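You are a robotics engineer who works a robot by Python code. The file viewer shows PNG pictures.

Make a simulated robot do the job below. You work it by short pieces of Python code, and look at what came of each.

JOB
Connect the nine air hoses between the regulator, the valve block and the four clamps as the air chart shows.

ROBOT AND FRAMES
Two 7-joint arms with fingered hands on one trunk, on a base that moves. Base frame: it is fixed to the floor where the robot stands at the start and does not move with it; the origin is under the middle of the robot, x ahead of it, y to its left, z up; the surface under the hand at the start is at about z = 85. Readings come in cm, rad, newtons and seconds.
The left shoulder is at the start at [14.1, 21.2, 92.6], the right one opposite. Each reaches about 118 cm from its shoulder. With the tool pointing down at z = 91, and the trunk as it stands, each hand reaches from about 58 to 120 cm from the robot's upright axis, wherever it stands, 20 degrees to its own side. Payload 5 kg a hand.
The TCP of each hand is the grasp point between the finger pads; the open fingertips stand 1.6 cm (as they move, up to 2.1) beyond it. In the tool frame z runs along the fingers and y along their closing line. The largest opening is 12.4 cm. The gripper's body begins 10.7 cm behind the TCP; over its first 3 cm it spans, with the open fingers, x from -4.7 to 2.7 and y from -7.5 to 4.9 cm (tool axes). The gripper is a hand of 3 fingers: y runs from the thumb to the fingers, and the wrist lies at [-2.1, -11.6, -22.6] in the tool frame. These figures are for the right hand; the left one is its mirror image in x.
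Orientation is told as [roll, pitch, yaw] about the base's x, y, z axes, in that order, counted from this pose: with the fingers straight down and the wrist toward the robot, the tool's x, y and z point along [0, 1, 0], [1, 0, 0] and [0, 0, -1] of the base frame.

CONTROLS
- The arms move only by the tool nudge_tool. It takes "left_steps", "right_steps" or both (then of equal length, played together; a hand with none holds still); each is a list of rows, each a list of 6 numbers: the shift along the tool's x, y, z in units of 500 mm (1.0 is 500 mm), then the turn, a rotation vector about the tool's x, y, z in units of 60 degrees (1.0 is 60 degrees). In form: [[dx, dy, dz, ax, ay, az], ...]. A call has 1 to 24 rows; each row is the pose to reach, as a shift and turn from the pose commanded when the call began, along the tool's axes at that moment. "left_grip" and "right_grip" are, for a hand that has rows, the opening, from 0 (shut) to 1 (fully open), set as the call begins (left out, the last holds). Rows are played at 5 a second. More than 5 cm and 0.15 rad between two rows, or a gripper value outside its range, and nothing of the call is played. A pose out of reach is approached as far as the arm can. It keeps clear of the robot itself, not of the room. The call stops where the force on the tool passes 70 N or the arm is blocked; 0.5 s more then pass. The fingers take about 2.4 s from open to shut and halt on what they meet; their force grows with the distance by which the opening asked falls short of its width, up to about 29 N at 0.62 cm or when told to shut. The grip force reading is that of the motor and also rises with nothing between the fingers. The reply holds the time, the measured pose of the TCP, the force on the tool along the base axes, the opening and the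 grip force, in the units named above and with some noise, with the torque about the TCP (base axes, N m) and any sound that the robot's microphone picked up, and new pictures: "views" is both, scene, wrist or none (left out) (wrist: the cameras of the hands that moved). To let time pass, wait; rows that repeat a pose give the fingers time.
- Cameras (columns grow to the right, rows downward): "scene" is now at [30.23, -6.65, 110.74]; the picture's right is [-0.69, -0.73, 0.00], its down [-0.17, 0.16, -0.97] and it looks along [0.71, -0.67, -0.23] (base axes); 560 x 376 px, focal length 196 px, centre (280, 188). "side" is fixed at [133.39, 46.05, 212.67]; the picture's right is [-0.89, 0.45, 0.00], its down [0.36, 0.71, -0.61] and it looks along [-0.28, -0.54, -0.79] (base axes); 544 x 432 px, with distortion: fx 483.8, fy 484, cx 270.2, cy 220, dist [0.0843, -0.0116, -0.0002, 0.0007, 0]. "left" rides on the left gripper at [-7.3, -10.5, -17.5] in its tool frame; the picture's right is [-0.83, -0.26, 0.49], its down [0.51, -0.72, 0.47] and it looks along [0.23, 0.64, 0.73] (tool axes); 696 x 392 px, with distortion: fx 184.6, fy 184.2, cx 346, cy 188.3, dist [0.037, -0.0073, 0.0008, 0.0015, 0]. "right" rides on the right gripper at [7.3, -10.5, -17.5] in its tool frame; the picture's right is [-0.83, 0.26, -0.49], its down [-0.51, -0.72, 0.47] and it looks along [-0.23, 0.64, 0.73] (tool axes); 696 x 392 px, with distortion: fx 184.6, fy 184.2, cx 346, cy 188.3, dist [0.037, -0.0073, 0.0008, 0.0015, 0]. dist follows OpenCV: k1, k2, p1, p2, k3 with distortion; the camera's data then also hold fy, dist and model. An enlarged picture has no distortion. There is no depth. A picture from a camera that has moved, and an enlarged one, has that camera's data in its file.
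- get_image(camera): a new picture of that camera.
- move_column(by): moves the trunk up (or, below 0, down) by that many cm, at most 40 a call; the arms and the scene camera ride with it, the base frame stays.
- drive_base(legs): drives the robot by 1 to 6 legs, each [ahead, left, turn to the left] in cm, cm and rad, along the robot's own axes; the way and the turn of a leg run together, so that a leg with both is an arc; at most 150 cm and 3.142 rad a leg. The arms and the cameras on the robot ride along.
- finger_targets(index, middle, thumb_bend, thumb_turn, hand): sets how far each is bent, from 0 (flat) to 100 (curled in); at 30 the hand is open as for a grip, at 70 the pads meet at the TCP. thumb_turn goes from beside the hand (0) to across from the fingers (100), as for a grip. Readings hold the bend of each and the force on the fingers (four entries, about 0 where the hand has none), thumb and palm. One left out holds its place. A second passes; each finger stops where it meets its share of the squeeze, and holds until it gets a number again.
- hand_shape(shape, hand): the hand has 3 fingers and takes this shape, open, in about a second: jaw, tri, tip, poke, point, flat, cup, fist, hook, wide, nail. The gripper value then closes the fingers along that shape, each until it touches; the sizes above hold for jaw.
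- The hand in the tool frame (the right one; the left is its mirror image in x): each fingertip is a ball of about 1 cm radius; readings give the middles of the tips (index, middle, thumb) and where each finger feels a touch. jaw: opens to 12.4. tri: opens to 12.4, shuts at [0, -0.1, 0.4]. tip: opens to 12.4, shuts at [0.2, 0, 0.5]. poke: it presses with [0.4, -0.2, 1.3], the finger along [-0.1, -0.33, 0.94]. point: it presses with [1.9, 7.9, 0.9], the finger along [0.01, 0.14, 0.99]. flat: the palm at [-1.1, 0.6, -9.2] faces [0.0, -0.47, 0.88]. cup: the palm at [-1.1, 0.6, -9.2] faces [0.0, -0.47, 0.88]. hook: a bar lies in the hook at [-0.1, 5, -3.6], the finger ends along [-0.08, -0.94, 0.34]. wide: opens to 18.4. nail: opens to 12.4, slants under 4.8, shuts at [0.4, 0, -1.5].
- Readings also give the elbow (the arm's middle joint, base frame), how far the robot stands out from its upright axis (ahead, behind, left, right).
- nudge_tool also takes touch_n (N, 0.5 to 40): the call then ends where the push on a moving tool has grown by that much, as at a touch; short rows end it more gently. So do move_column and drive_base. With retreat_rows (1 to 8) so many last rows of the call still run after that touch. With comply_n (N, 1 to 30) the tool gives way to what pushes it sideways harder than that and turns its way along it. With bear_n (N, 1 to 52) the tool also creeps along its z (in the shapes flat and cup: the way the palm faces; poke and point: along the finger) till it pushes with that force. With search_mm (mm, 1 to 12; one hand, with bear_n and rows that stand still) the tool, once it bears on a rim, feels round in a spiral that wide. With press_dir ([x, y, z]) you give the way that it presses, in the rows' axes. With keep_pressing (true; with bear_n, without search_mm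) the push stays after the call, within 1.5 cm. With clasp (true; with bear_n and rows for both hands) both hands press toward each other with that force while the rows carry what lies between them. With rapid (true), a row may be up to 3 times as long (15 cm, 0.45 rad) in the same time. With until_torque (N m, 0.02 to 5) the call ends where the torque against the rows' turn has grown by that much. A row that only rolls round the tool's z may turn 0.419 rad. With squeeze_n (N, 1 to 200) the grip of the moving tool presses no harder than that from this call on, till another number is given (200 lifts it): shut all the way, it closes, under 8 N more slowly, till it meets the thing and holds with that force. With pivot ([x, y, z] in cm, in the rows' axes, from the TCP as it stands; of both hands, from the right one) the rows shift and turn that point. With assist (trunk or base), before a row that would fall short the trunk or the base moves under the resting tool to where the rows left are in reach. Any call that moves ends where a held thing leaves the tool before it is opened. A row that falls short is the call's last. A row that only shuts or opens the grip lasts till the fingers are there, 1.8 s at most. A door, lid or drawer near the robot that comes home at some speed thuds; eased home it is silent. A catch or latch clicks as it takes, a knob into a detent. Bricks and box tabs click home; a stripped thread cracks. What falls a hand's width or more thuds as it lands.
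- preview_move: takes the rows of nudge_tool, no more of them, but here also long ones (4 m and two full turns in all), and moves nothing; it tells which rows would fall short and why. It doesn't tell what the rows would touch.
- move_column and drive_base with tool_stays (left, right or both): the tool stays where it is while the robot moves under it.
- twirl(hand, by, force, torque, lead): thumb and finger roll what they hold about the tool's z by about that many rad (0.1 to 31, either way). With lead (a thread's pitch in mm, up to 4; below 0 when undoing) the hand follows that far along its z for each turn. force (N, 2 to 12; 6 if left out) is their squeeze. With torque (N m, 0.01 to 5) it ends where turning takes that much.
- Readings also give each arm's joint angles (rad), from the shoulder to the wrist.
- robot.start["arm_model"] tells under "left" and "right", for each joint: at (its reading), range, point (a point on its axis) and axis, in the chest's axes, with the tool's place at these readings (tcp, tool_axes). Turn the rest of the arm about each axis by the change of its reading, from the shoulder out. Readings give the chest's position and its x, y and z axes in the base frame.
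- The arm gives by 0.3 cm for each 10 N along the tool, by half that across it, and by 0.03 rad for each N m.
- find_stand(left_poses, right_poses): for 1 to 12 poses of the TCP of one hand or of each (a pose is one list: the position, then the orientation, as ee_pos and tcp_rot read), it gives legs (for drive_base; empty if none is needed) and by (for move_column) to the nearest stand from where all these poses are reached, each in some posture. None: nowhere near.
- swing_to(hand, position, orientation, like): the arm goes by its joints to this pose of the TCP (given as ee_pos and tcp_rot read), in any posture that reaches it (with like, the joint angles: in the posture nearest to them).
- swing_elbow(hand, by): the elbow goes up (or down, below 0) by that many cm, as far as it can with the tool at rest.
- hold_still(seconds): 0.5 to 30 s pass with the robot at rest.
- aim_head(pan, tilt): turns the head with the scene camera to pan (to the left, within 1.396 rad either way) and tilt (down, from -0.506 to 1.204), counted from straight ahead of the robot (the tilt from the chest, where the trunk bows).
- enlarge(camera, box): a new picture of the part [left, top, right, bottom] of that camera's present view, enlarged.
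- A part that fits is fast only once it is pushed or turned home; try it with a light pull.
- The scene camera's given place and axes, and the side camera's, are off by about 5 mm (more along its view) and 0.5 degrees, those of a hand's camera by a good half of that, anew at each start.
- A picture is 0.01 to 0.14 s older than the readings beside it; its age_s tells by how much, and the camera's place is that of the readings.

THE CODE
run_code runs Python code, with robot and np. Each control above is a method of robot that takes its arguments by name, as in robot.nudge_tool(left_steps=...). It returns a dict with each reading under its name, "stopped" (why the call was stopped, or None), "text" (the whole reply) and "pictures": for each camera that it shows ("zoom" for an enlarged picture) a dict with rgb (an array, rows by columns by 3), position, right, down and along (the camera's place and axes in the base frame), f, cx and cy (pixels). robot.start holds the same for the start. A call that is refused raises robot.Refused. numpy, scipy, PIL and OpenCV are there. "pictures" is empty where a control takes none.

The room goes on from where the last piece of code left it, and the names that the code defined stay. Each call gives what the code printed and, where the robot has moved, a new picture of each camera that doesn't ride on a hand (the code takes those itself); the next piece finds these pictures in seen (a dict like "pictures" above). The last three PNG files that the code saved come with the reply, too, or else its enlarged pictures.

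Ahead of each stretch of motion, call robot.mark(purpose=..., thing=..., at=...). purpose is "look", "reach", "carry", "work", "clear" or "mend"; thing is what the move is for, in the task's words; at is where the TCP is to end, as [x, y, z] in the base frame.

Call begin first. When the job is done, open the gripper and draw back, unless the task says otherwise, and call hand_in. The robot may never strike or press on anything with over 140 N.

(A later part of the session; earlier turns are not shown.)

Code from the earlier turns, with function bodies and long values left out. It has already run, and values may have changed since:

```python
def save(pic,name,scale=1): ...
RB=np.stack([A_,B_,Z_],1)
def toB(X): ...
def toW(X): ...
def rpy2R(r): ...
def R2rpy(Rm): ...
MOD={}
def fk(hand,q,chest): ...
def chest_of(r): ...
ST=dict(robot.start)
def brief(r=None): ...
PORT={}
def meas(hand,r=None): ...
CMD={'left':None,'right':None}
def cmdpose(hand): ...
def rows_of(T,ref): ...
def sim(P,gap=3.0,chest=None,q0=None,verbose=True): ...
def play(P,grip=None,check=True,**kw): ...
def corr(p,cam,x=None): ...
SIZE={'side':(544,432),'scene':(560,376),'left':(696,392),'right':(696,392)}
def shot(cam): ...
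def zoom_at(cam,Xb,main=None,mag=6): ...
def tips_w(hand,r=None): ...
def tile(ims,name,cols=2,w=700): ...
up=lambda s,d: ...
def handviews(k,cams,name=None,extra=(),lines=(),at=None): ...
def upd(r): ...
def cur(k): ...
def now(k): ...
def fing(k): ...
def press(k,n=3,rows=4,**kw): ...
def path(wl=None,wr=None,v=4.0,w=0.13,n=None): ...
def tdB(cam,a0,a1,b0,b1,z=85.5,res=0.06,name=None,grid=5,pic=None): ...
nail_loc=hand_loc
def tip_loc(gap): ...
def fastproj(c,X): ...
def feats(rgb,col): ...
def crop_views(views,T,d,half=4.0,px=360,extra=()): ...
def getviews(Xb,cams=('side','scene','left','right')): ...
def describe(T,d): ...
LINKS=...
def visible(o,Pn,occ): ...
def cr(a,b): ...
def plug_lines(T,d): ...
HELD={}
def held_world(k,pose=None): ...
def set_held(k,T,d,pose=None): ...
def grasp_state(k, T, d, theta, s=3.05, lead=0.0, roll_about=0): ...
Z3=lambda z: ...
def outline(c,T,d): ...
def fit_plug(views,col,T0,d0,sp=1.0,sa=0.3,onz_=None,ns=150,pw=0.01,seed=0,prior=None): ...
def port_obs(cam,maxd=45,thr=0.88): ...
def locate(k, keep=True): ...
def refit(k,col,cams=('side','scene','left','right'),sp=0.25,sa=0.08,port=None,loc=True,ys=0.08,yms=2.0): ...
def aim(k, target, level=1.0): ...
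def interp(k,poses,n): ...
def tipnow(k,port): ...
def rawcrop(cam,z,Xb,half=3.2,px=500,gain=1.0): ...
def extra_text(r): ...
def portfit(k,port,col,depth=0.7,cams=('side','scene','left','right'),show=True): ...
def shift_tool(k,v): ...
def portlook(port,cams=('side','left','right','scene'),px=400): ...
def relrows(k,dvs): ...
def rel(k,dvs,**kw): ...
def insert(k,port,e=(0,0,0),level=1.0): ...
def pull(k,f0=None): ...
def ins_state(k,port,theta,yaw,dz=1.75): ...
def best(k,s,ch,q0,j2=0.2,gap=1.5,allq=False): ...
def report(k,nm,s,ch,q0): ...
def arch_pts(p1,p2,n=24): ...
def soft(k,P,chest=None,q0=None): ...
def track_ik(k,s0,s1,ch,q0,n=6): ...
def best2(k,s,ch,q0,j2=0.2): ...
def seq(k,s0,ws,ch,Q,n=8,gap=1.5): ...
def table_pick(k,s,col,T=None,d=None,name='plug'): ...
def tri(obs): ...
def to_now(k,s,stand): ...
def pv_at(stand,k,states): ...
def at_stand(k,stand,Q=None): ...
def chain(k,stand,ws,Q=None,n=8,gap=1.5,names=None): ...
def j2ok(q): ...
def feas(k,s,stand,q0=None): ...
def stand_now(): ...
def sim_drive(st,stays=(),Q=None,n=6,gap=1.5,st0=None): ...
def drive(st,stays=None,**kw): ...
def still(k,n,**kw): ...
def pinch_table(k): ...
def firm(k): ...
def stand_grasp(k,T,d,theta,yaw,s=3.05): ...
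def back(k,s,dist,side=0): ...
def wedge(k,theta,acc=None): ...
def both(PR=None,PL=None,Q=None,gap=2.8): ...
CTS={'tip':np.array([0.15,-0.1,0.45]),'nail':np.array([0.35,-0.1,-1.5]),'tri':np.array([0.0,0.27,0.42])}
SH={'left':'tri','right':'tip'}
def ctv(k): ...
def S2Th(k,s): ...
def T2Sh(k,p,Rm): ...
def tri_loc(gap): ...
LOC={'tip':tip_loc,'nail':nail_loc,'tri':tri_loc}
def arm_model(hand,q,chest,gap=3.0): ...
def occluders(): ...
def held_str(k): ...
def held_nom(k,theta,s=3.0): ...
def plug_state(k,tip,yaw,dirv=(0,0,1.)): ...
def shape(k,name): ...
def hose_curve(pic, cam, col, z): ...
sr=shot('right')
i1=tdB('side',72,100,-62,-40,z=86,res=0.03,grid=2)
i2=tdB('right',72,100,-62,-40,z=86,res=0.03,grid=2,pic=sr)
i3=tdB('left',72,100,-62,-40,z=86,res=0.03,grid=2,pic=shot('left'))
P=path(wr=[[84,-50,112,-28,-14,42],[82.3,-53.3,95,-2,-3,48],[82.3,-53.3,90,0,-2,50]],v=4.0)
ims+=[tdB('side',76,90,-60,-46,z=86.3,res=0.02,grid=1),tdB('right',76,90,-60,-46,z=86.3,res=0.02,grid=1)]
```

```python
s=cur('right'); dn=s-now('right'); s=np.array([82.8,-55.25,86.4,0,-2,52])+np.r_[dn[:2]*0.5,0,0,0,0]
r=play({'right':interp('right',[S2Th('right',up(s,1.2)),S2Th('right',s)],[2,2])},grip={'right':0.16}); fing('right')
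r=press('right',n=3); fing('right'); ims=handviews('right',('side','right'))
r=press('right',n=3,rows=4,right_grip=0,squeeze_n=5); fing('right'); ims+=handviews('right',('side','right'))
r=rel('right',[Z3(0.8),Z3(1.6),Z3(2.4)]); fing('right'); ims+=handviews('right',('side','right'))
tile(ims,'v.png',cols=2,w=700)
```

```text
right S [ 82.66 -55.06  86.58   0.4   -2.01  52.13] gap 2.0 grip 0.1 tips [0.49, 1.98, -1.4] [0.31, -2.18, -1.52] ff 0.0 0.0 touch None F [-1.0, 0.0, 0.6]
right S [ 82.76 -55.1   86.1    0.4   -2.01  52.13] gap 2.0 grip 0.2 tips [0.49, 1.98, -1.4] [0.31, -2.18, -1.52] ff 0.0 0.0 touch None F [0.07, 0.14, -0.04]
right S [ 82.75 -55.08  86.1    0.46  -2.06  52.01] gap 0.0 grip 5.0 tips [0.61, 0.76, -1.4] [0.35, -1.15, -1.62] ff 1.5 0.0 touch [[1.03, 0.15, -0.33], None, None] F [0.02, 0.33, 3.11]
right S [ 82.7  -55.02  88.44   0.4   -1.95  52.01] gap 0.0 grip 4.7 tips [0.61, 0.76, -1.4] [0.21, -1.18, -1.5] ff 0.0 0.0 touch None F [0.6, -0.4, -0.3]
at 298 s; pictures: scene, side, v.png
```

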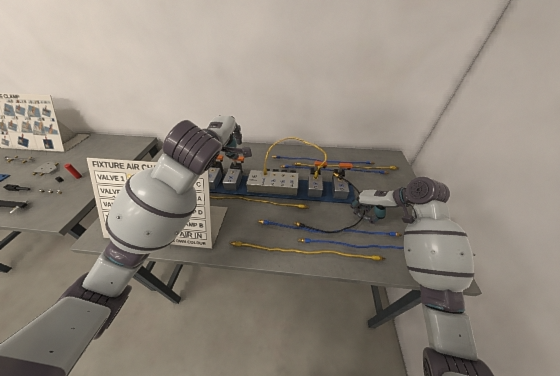

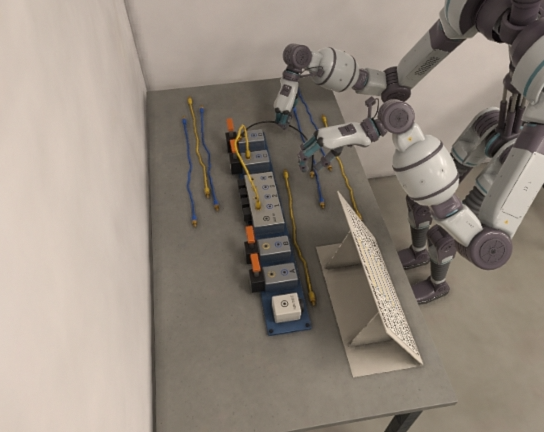

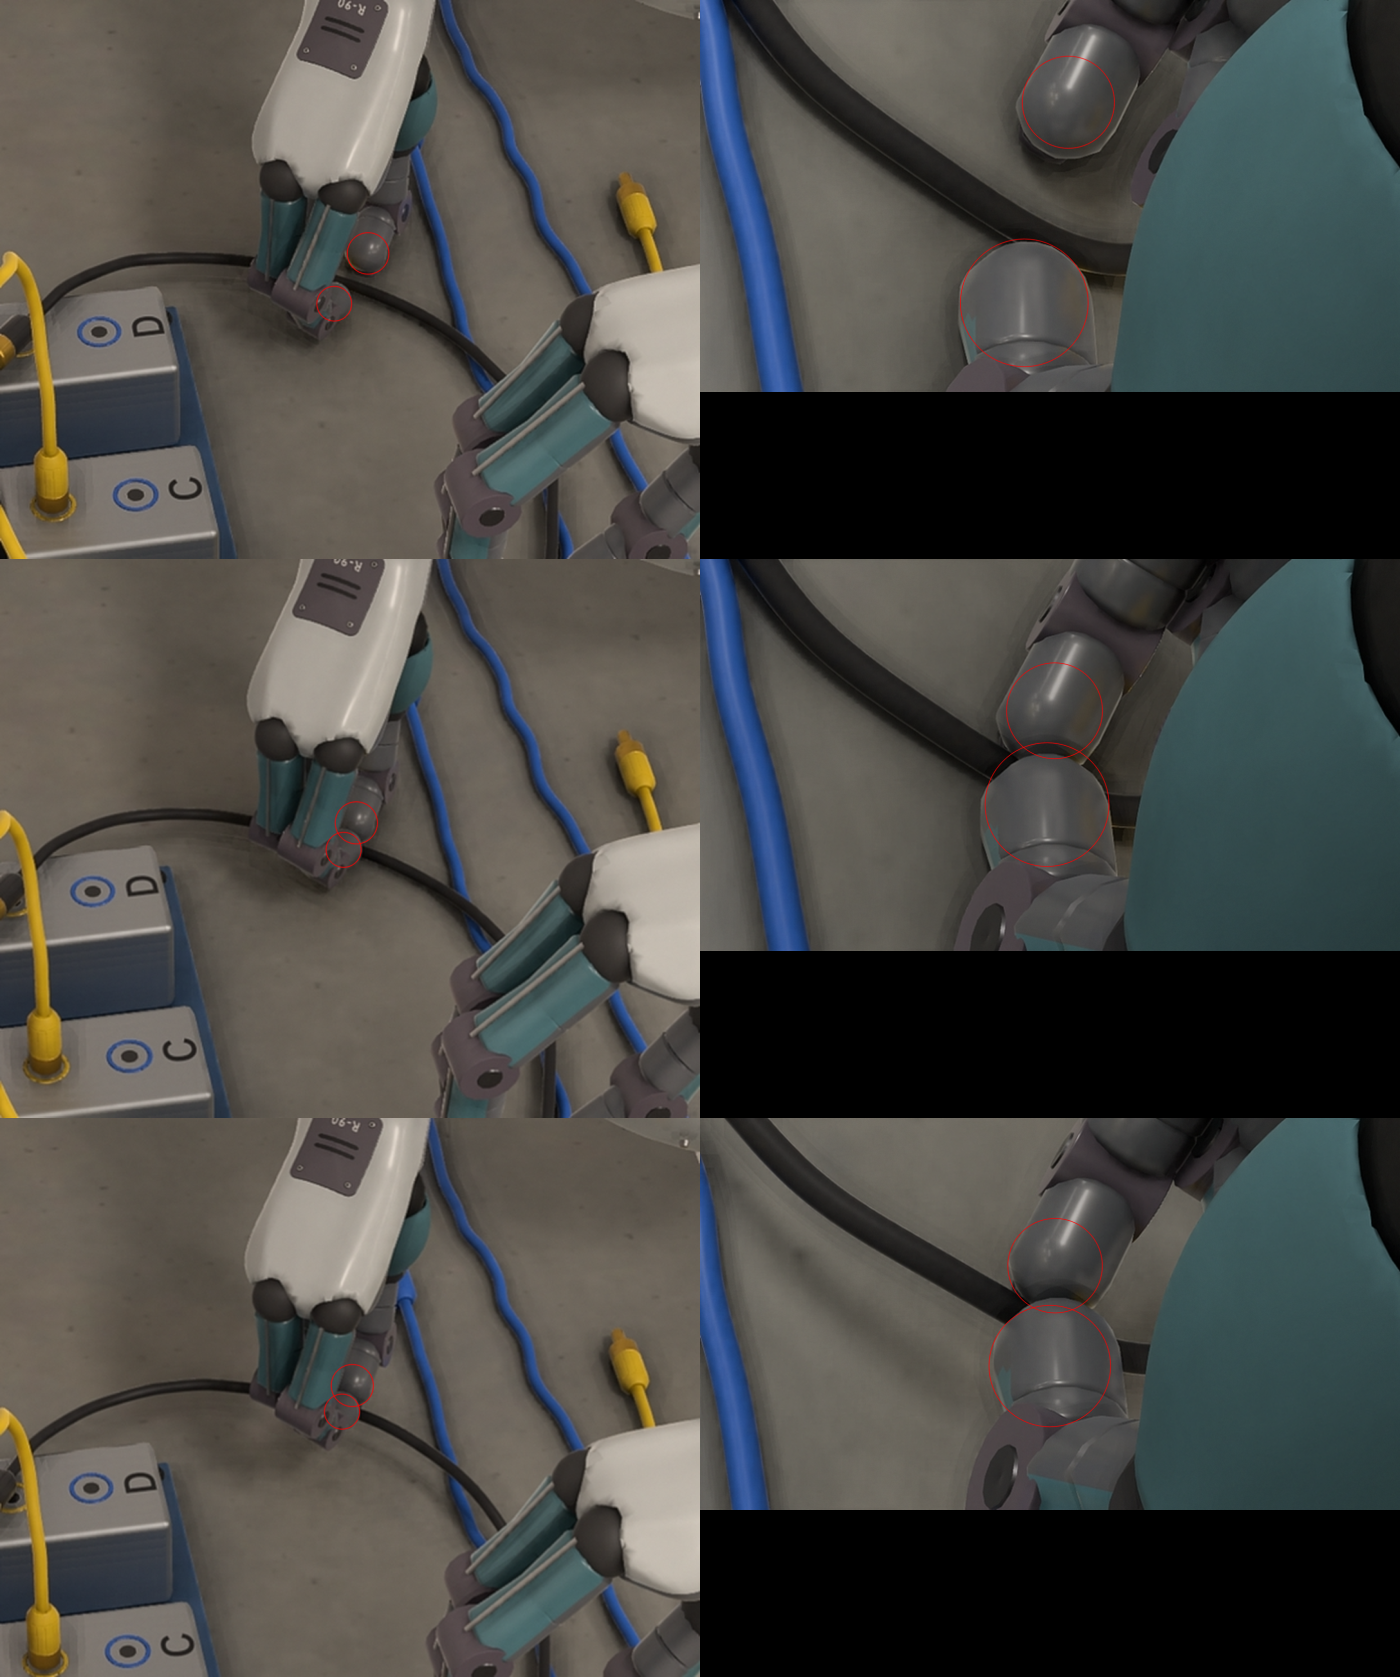

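```python
ims=[]
for cam in ('scene','left','side'):
    z=zoom_at(cam,now('right')[:3])
    if z is not None: ims.append(np.ascontiguousarray(rawcrop(cam,z,now('right')[:3]+Z3(-0.4),half=3.0,gain=1.6,px=600)))
tile(ims,'v.png',cols=3,w=620)
```

```text
at 298 s; pictures: v.png
```

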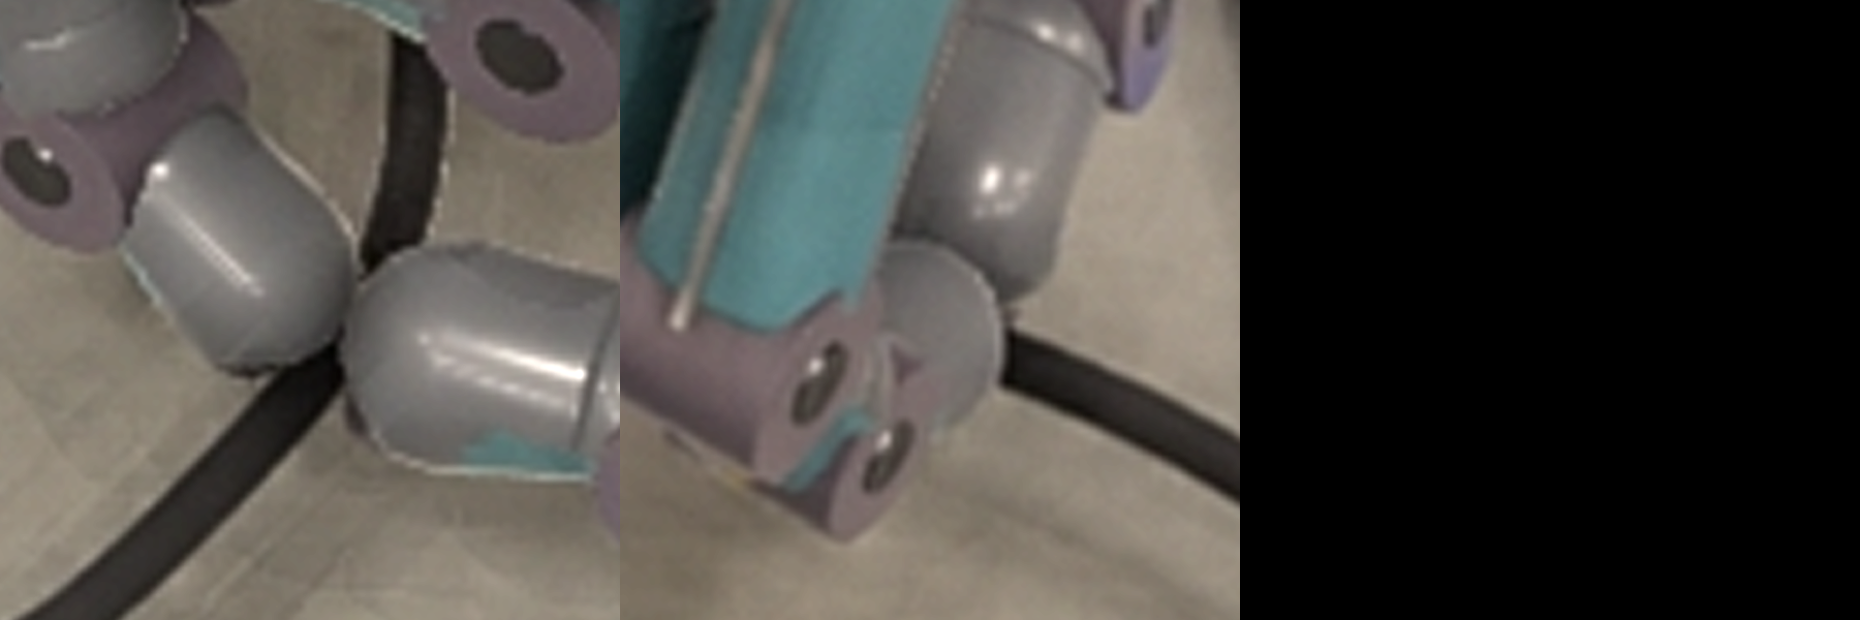

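```python
import time
from PIL import Image
import os
print(os.getcwd())
for cam in ['side','scene','right']:
    r=robot.get_image(camera=cam); im=r['pictures'][cam]['rgb']
    Image.fromarray(im).resize((im.shape[1]*2,im.shape[0]*2),Image.LANCZOS).save(cam+'.png')
print(r['text'])
print(PORT); print(CTS, SH)
```

```text
/workdir/runs/start0
taken
{'Dy': array([100.34, -47.92,  91.13]), 'Db': array([ 96.51, -47.9 ,  91.13]), 'Cy': array([100.39, -36.84,  91.13]), 'Cb': array([ 96.57, -36.81,  91.13]), 'By': array([100.58,   1.42,  91.13]), 'Bb': array([96.76,  1.44, 91.13]), 'Ay': array([100.63,  11.46,  91.13]), 'Ab': array([96.82, 11.48, 91.13]), '4y': array([100.44, -26.45,  91.13]), '4b': array([ 96.62, -26.43,  91.13]), '3y': array([100.46, -22.22,  91.13]), '3b': array([ 96.64, -22.2 ,  91.13]), '2y': array([100.48, -18.  ,  91.13]), '2b': array([ 96.66, -17.97,  91.13]), '1y': array([100.5 , -13.77,  91.13]), '1b': array([ 96.68, -13.75,  91.13]), 'IN': array([98.62, -9.03, 91.13]), 'OUT': array([98.77, 21.52, 91.13])}
{'tip': array([ 0.15, -0.1 ,  0.45]), 'nail': array([ 0.35, -0.1 , -1.5 ]), 'tri': array([0.  , 0.27, 0.42])} {'left': 'tri', 'right': 'nail'}
at 298 s; pictures: side.png, scene.png, right.png
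```

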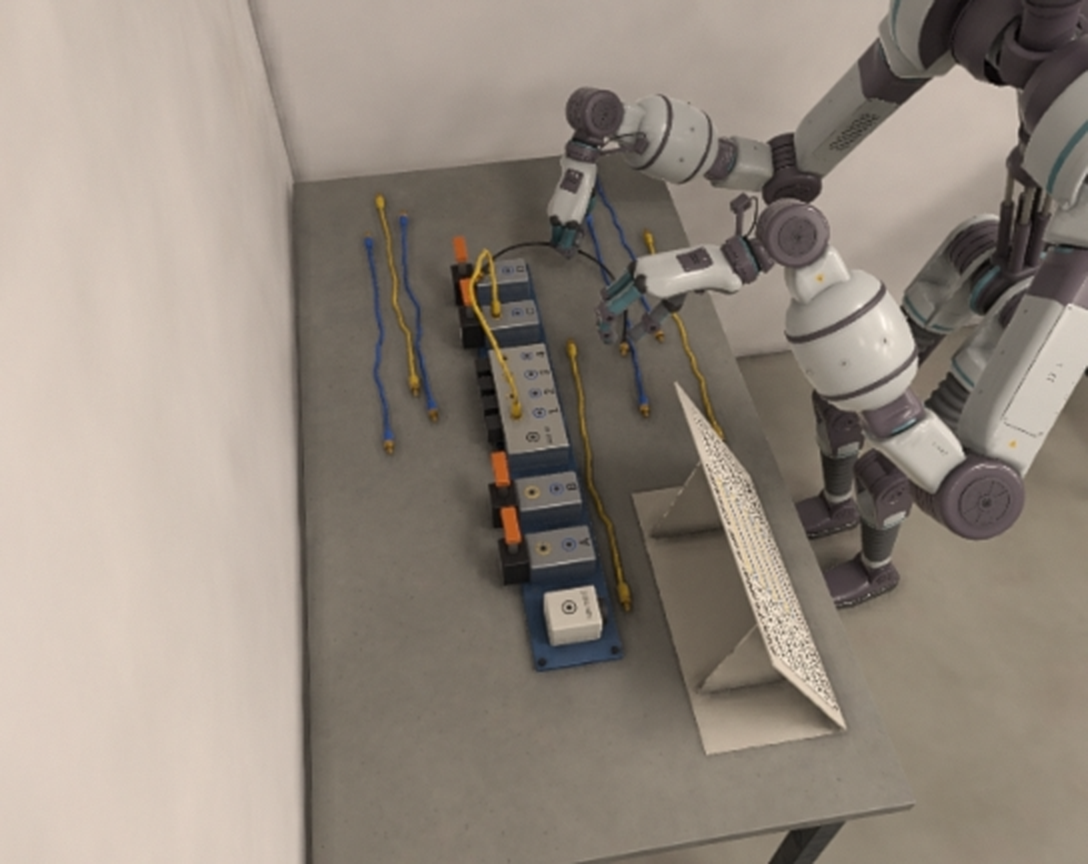

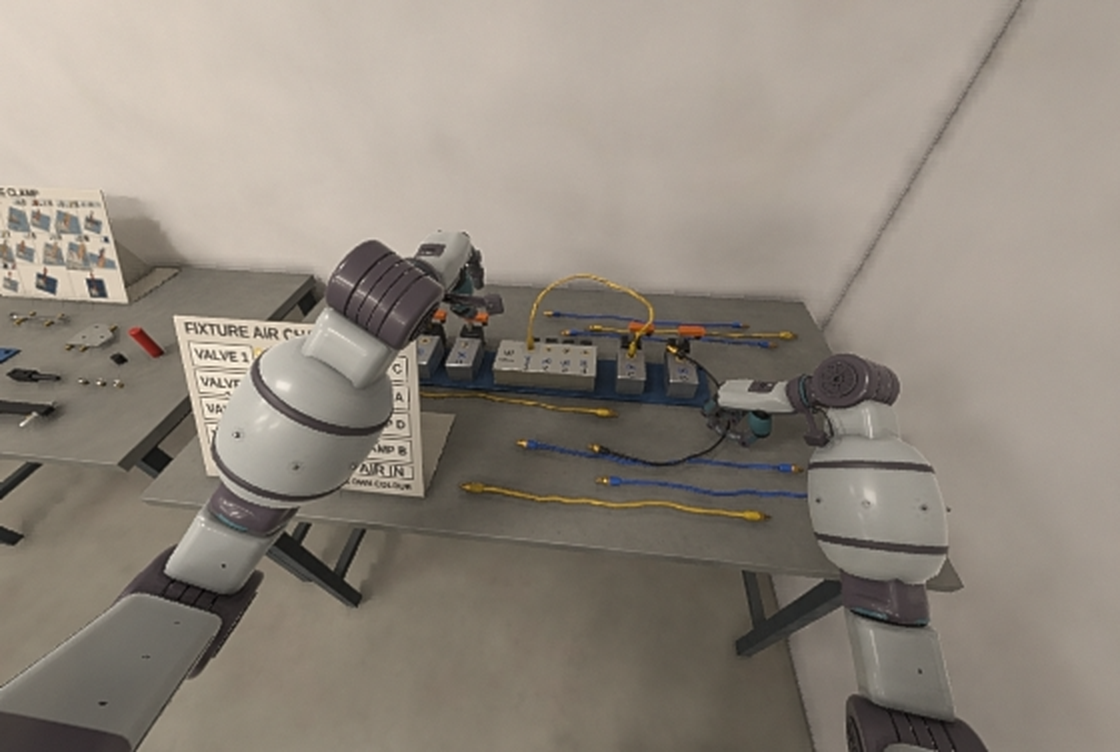

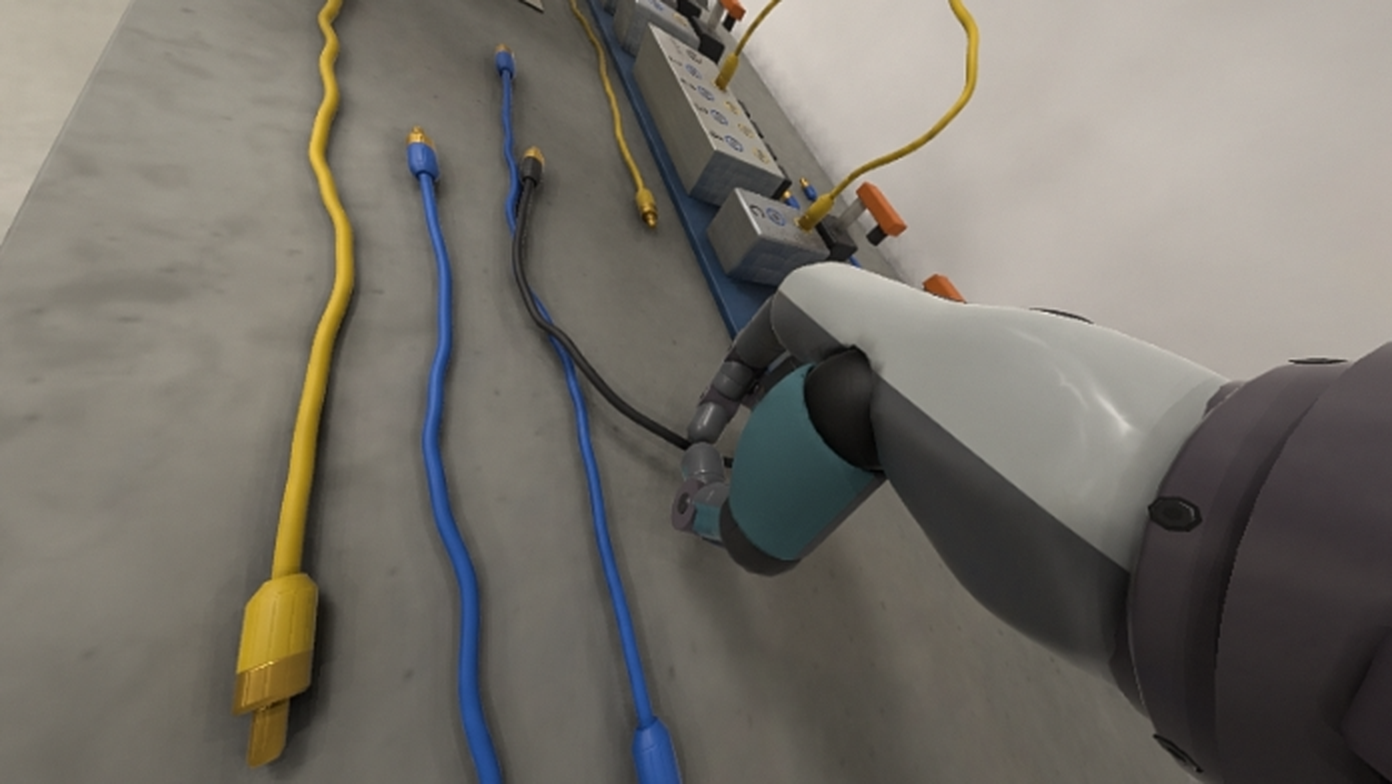

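```python
print(now('right'),now('left')); fing('right')
t=tips_w('right'); print([toB(x) for x in t])
ims=[]
for cam in ['side','scene','left','right']:
    z=zoom_at(cam,np.array([82.7,-55,87.5]))
    if z is not None: ims.append(rawcrop(cam,z,np.array([82.7,-55,87.8]),half=4,px=600,gain=1.5))
tile(ims,'a.png',cols=2,w=600)
```

```text
[ 82.7  -55.02  88.44   0.4   -1.95  52.01] [ 86.4   -7.65 114.34  -4.81 -28.19   9.96]
right S [ 82.7  -55.02  88.44   0.4   -1.95  52.01] gap 0.0 grip 4.7 tips [0.61, 0.76, -1.4] [0.21, -1.18, -1.5] ff 0.0 0.0 touch None F [0.6, -0.4, -0.3]
[array([ 83.03, -54.18,  88.37]), array([ 83.71, -56.42,  93.76]), array([ 82.15, -55.95,  88.4 ])]
at 298 s; pictures: a.png
```

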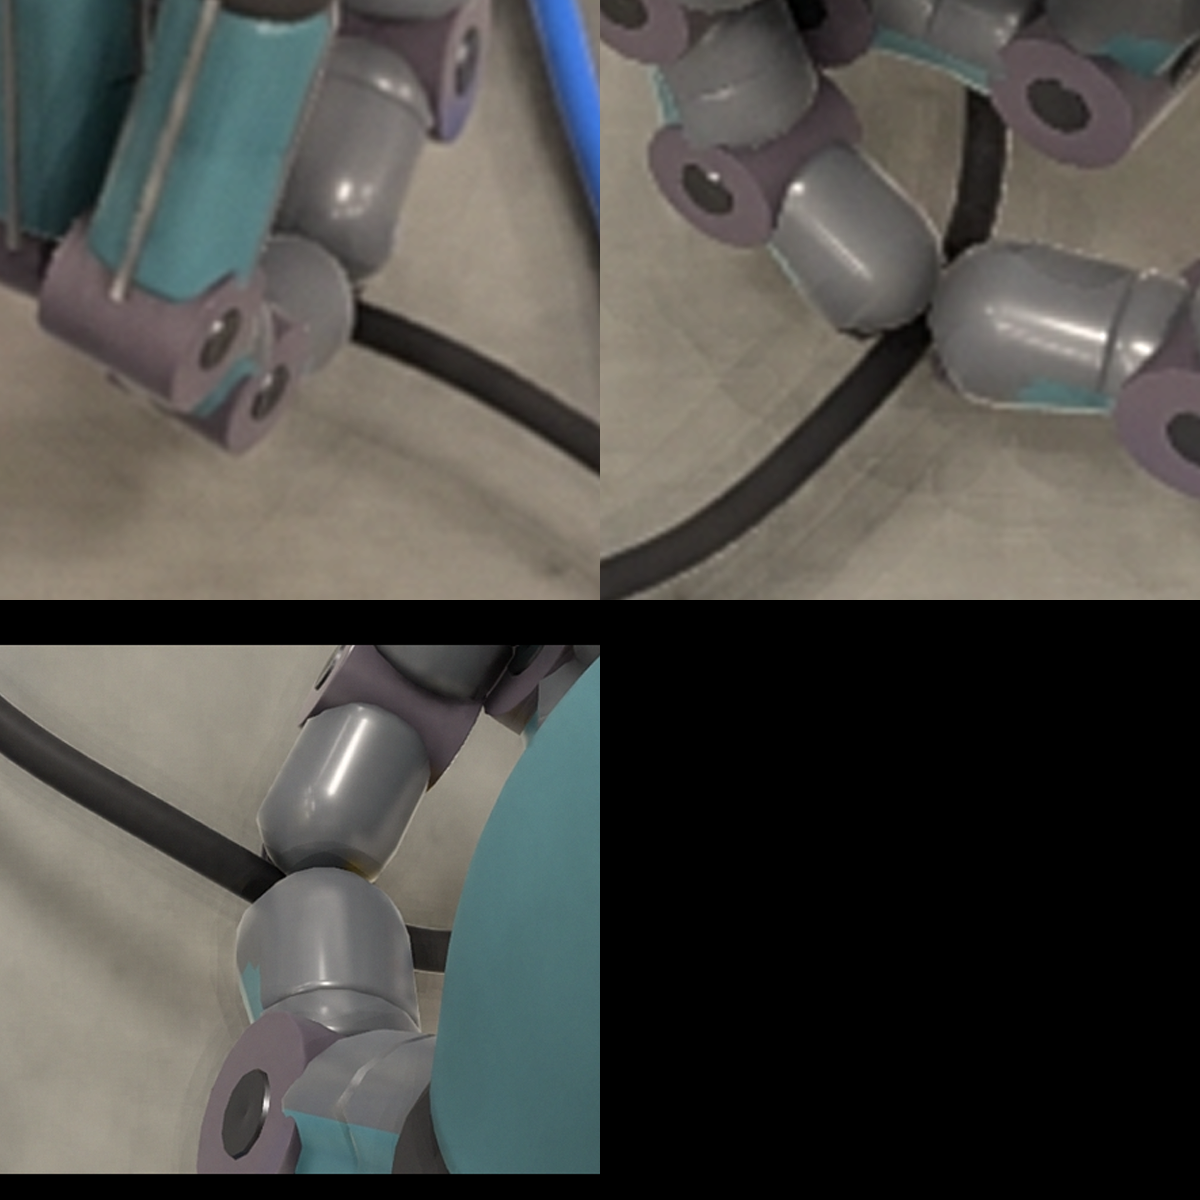

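```python
s0=now('right'); s1=np.array([83.2,-54,98.5,0,-2,50.])
P=path(wr=[s1],v=1.3); sim(P,gap=0.5); soft('right',P)
robot.mark(purpose='carry',thing='black hose',at=P['right'][-1][0].tolist())
r=play(P); fing('right'); print(extra_text(r))
def scene_views(X,half=22,cams=('side','scene','left','right'),px=700,name='a.png',gain=1.3):
    ims=[]
    for cam in cams:
        main=shot(cam); c=corr(main,cam); d=(toW(X)-c['position'])@c['along']
        if d<5: continue
        W_,H_=SIZE[cam]; need=2*half*c['f']/d; mag=float(np.clip(H_/need,1,6))
        z=zoom_at(cam,np.array(X,float),main,mag=mag)
        if z is not None: ims.append(np.clip(np.asarray(z['rgb'])*gain,0,255).astype(np.uint8))
    if name: tile(ims,name,cols=2,w=px)
    return ims
scene_views([86,-46,93],half=20,px=800);
```

```text
sim right N 9 | near 4.3 imid table 0 | chart 49.6 PIP 8 | ikerr 0.00 lim 0.26 q [ 0.55  0.38  0.19  1.97  0.88 -1.75 -0.58] elbow [ 41.76 -66.34  92.66]
 arms apart 39.0 cam cam 8
  arches right 17.7 PIP 1y-Cy 5
right S [ 83.36 -54.15  98.43   0.06  -2.06  49.95] gap 0.0 grip 4.7 tips [0.61, 0.76, -1.4] [0.21, -1.18, -1.5] ff 0.0 0.0 touch None F [0.6, -0.6, -0.6]
at 300 s; pictures: scene, side, a.png
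```

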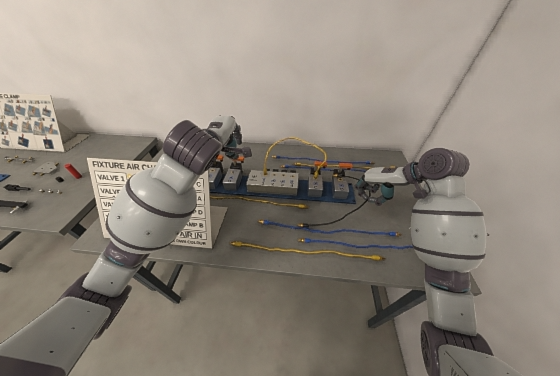

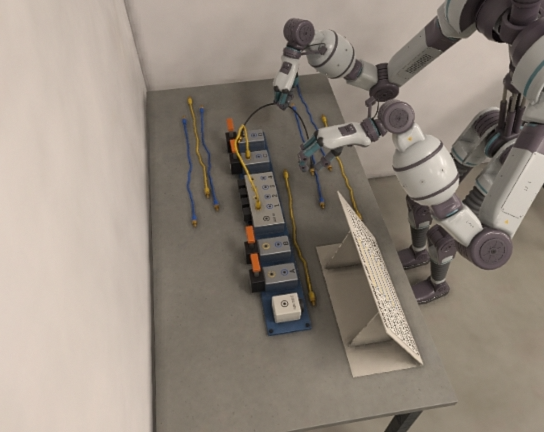

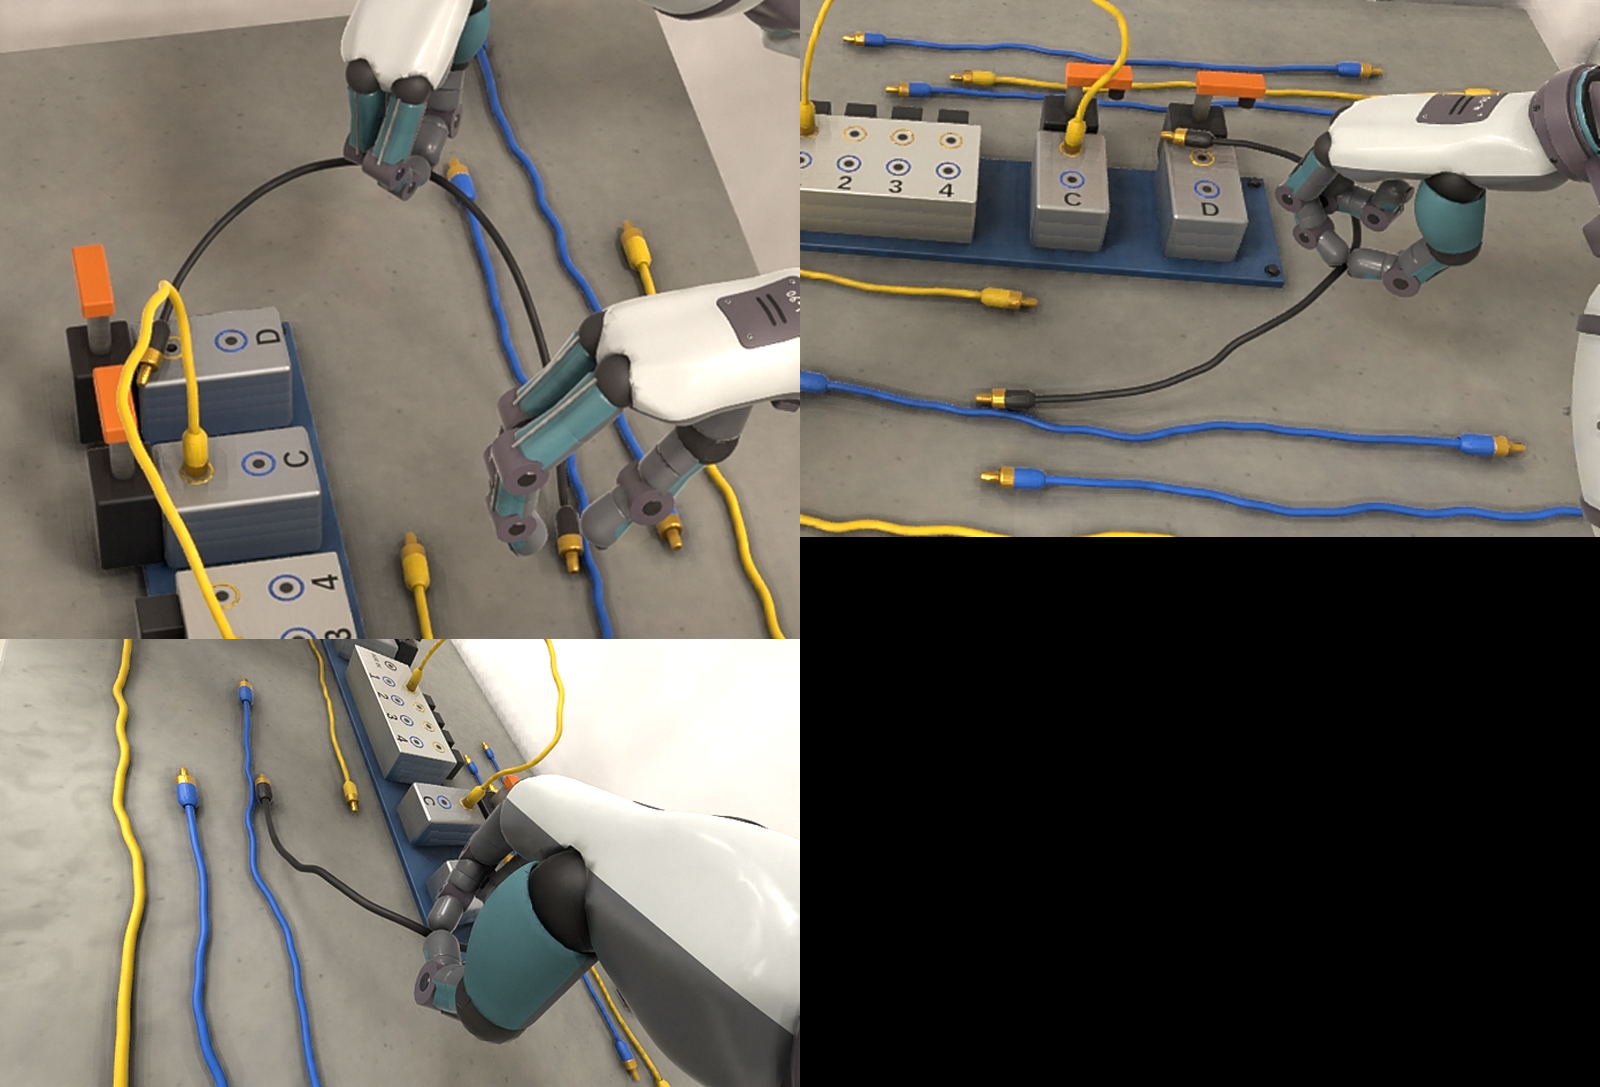

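```python
for ws in ([[83.5,-52,107,0,-4,40],[84,-47,111,0,-8,10]],[[83.5,-52,107,0,-4,40],[84,-47,111,0,-4,0]],[[83.5,-52,107,0,-4,40],[84,-47,111,0,-15,0]]):
    P=path(wr=ws,v=2.0); Q=sim(P,gap=0.5); soft('right',P)
print(MOD['right']['rng'])
print(LOC['tri'](2.0))
```

```text
sim right N 11 | near 7.3 el2 table 9 | chart 44.0 cam 10 | ikerr 0.00 lim 0.15 q [ 0.68  0.25  0.04  2.25  0.31 -1.86  0.1 ] elbow [ 47.27 -59.14  93.12]
 arms apart 21.4 cam cam 10
  arches right 16.9 PIP 1y-Cy 10
 sim right N 13 | near 6.5 el2 table 11 | chart 41.6 cam 12 | ikerr 0.00 lim 0.05 q [ 0.72  0.25 -0.02  2.23  0.17 -1.96  0.23] elbow [ 48.89 -58.61  93.95]
 arms apart 19.1 cam cam 12
  arches right 17.1 PIP 1y-Cy 12
 sim right N 14 | near 8.1 el2 table 8 | chart 41.4 cam 13 | ikerr 0.00 lim 0.17 q [ 0.61  0.2   0.01  2.32  0.09 -1.76  0.18] elbow [ 44.45 -56.91  91.24]
 arms apart 18.9 cam cam 13
  arches right 17.7 PIP 1y-Cy 0
[[-1.15  2.97]
 [-0.4   2.57]
 [-2.57  2.57]
 [ 0.03  2.51]
 [-2.86  2.86]
 [-2.01  2.01]
 [-3.    3.  ]]
[('tip', [1.2, 1.885, 0.55], 0.87), ('ttip', [0, -1.9949999999999999, 0.4], 1.0), ('DIP', [1.2, 2.692, -1.1], 0.95), ('tIP', [0, -3.292, -1.8], 1.15), ('tdist', [0, -2.715, -0.7], 1.0), ('imid', [1.2, 3.5305, -2.4], 0.95), ('PIP', [1.2, 4.369, -3.7], 1.15), ('MCP', [1.2, 3.6, -9.2], 1.4), ('prox', [1.2, 4.0845, -6.5], 1.15), ('tprox', [0, -3.9690000000000003, -3.5], 1.1), ('tMCP', [0, -4.646000000000001, -5.3], 1.5), ('mPIP', [-1.6, 4.369, -3.7], 1.15), ('mDIP', [-1.3, 2.692, -1.1], 0.95), ('mmid', [-1.45, 3.5305, -2.4], 0.95), ('mtip', [-1.17, 1.885, 0.55], 0.87), ('mMCP', [-2.2, 3.6, -9.2], 1.4), ('mprox', [-1.9, 4.0845, -6.5], 1.15), ('palm1', [-0.7, 2, -10.5], 3.0), ('thenar', [0.4, -4.6, -9], 2.4), ('palm2', [-1, -1, -12.5], 3.6), ('palm3', [-1, -4.5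, -13.5], 3.8), ('flange', [-2.1, -7.2, -16.8], 4.5), ('cam', [7.65, -11.4, -18.5], 2.0), ('stalk', [3.5, -9.5, -17.5], 1.0)]
at 300 s; pictures: none, as the robot has not moved
```

```python
P=path(wr=[[83.5,-53,108,0,-4,42],[83,-49,111.5,0,-8,8]],v=1.8); Q=sim(P,gap=0.5)
robot.mark(purpose='carry',thing='black hose',at=P['right'][-1][0].tolist())
r=play(P); fing('right'); print(extra_text(r))
scene_views([84,-48,98],half=20,px=800);
```

```text
sim right N 13 | near 7.6 el2 table 11 | chart 45.8 cam 12 | ikerr 0.00 lim 0.13 q [ 0.67  0.27  0.07  2.28  0.32 -1.88  0.11] elbow [ 46.78 -60.38  93.16]
 arms apart 22.8 cam cam 12
right S [ 83.11 -48.92 111.45  -0.11  -8.14   8.06] gap 0.0 grip 5.0 tips [0.61, 0.76, -1.4] [0.21, -1.18, -1.5] ff 0.1 0.0 touch None F [0.1, 0.0, -0.3]
at 306 s; pictures: scene, side, a.png
```

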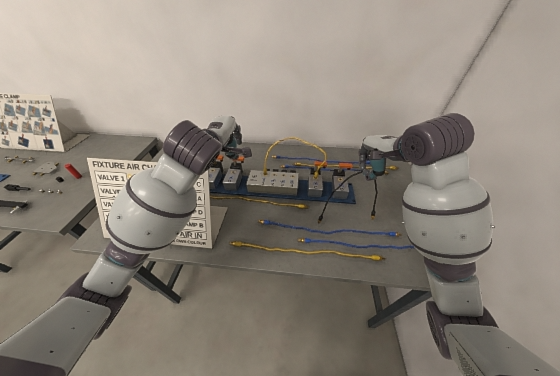

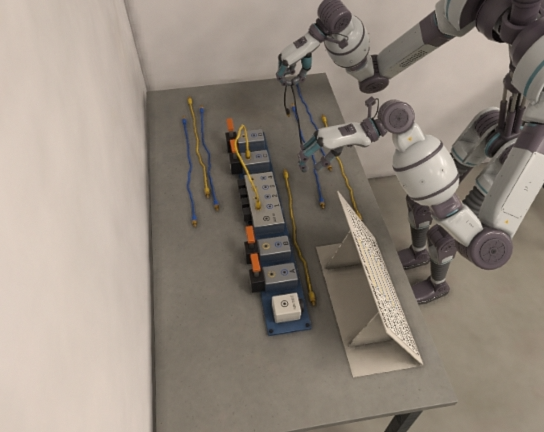

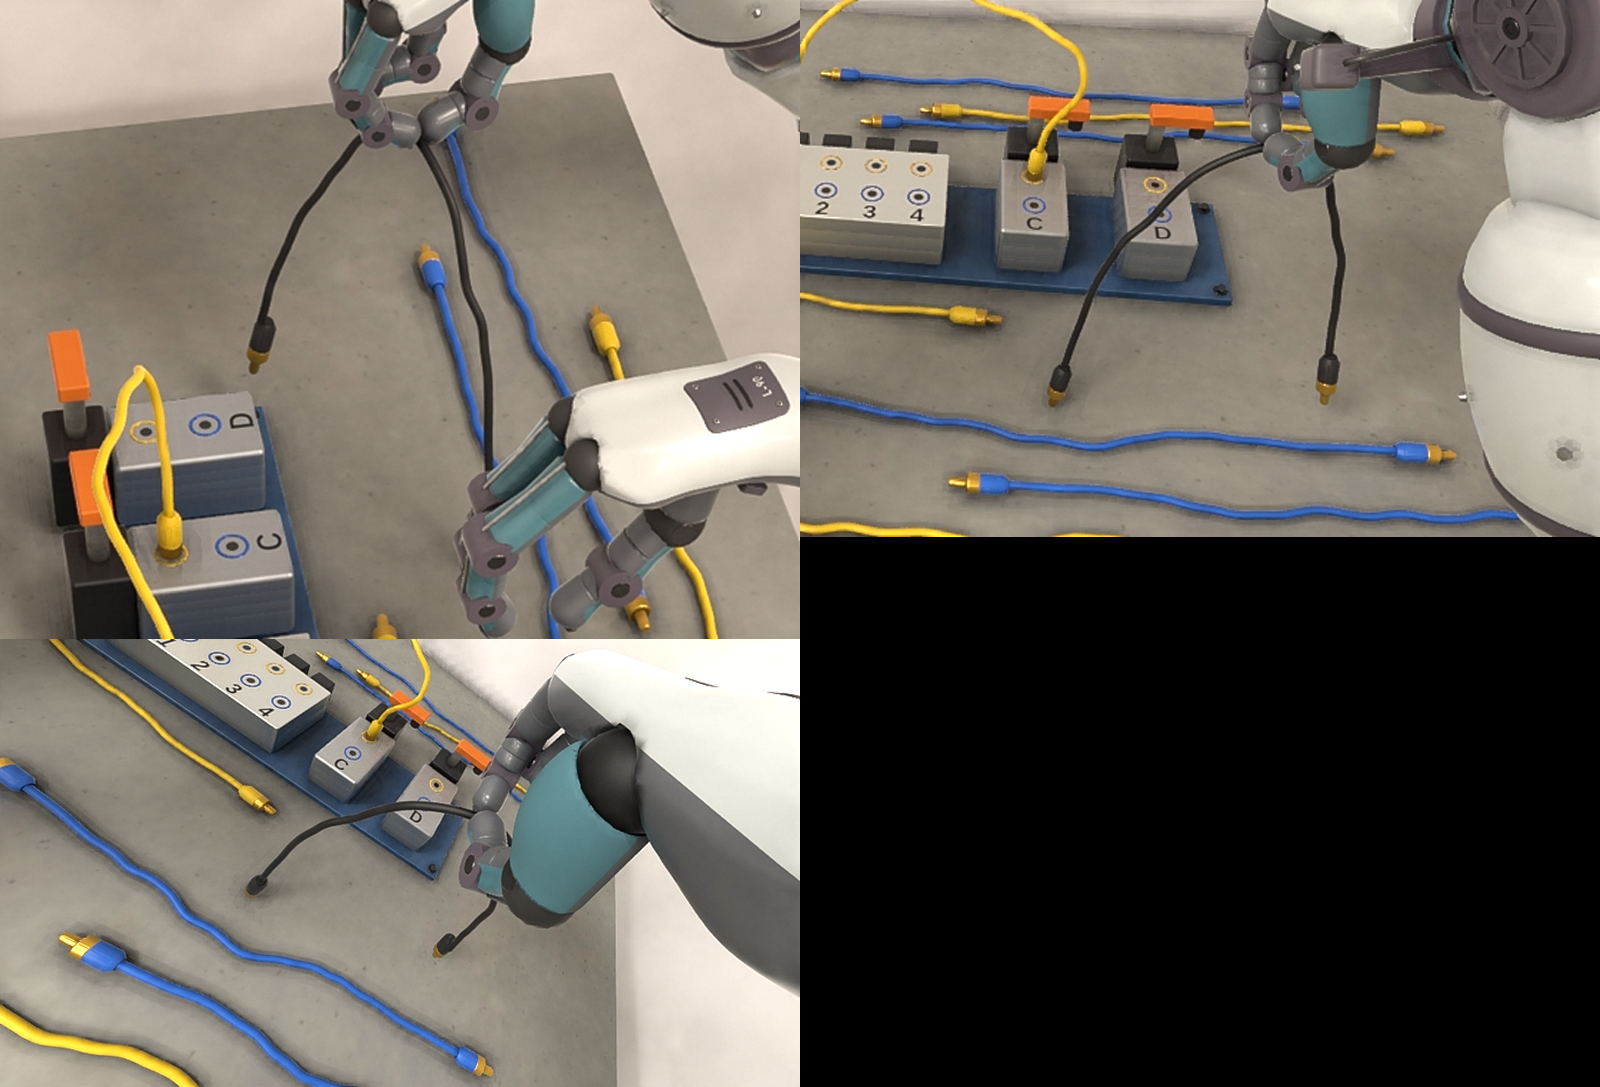

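```python
zs={}
for cam in ['side','scene','right']:
    zs[cam]=zoom_at(cam,np.array([83,-46,88.]),mag=4 if cam!='right' else 3); save(zs[cam],cam+'_z.png',1); print(cam,zs[cam]['rgb'].shape)
```

```text
side (435, 544, 3)
scene (376, 560, 3)
right (390, 696, 3)
at 310 s; pictures: side_z.png, scene_z.png, right_z.png
```

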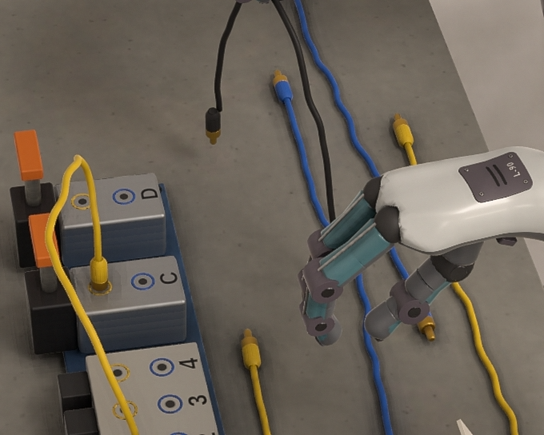

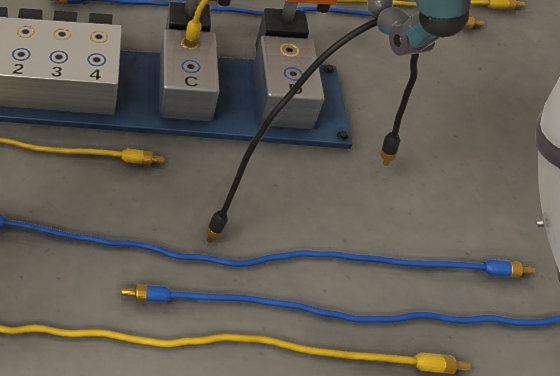

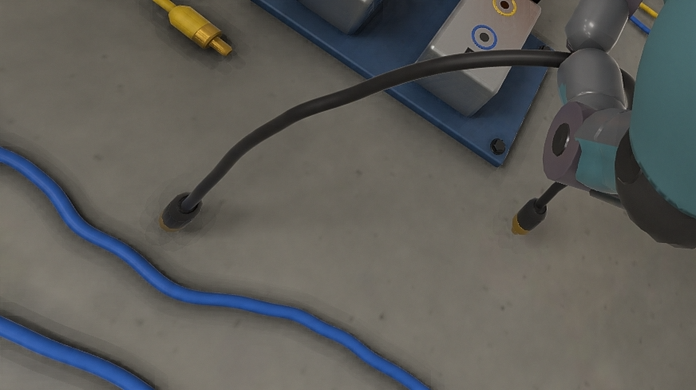

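```python
X,e=tri([('scene',zs['scene'],(211,240)),('right',zs['right'],(164,227))]); print(X,e)
X2,e=tri([('scene',zs['scene'],(221,211)),('right',zs['right'],(187,203))]); print(X2,e)
d=(X2-X)/np.linalg.norm(X2-X); print(d,np.linalg.norm(X2-X))
v=getviews(X+1.5*d,('scene','right','left'))
print([c for c,z in v])
T,d,sc=fit_plug(v,'k',X,d,sp=0.3,sa=0.15); print(describe(T,d),sc)
tile(crop_views(v,T,d,px=500),'a.png',cols=3,w=500)
X3,e=tri([('scene',zs['scene'],(388,165)),('right',zs['right'],(516,234)),('side',zs['side'],(212,144))]); print(X3,e)
```

```text
[ 77.7  -39.04  85.92] [0.01 0.01]
[ 78.28 -39.5   89.92] [0.09 0.09]
[ 0.14 -0.11  0.98] 4.065493439998419
['scene', 'right']
tip [ 78.   -39.15  85.22] dir [ 0.03 -0.11  0.99] elev 83.3 az -76.8 scene 0.34/0.82 right 0.20/0.62
[ 86.72 -56.99  88.36] [0.15 0.15 0.21]
at 313 s; pictures: a.png
```

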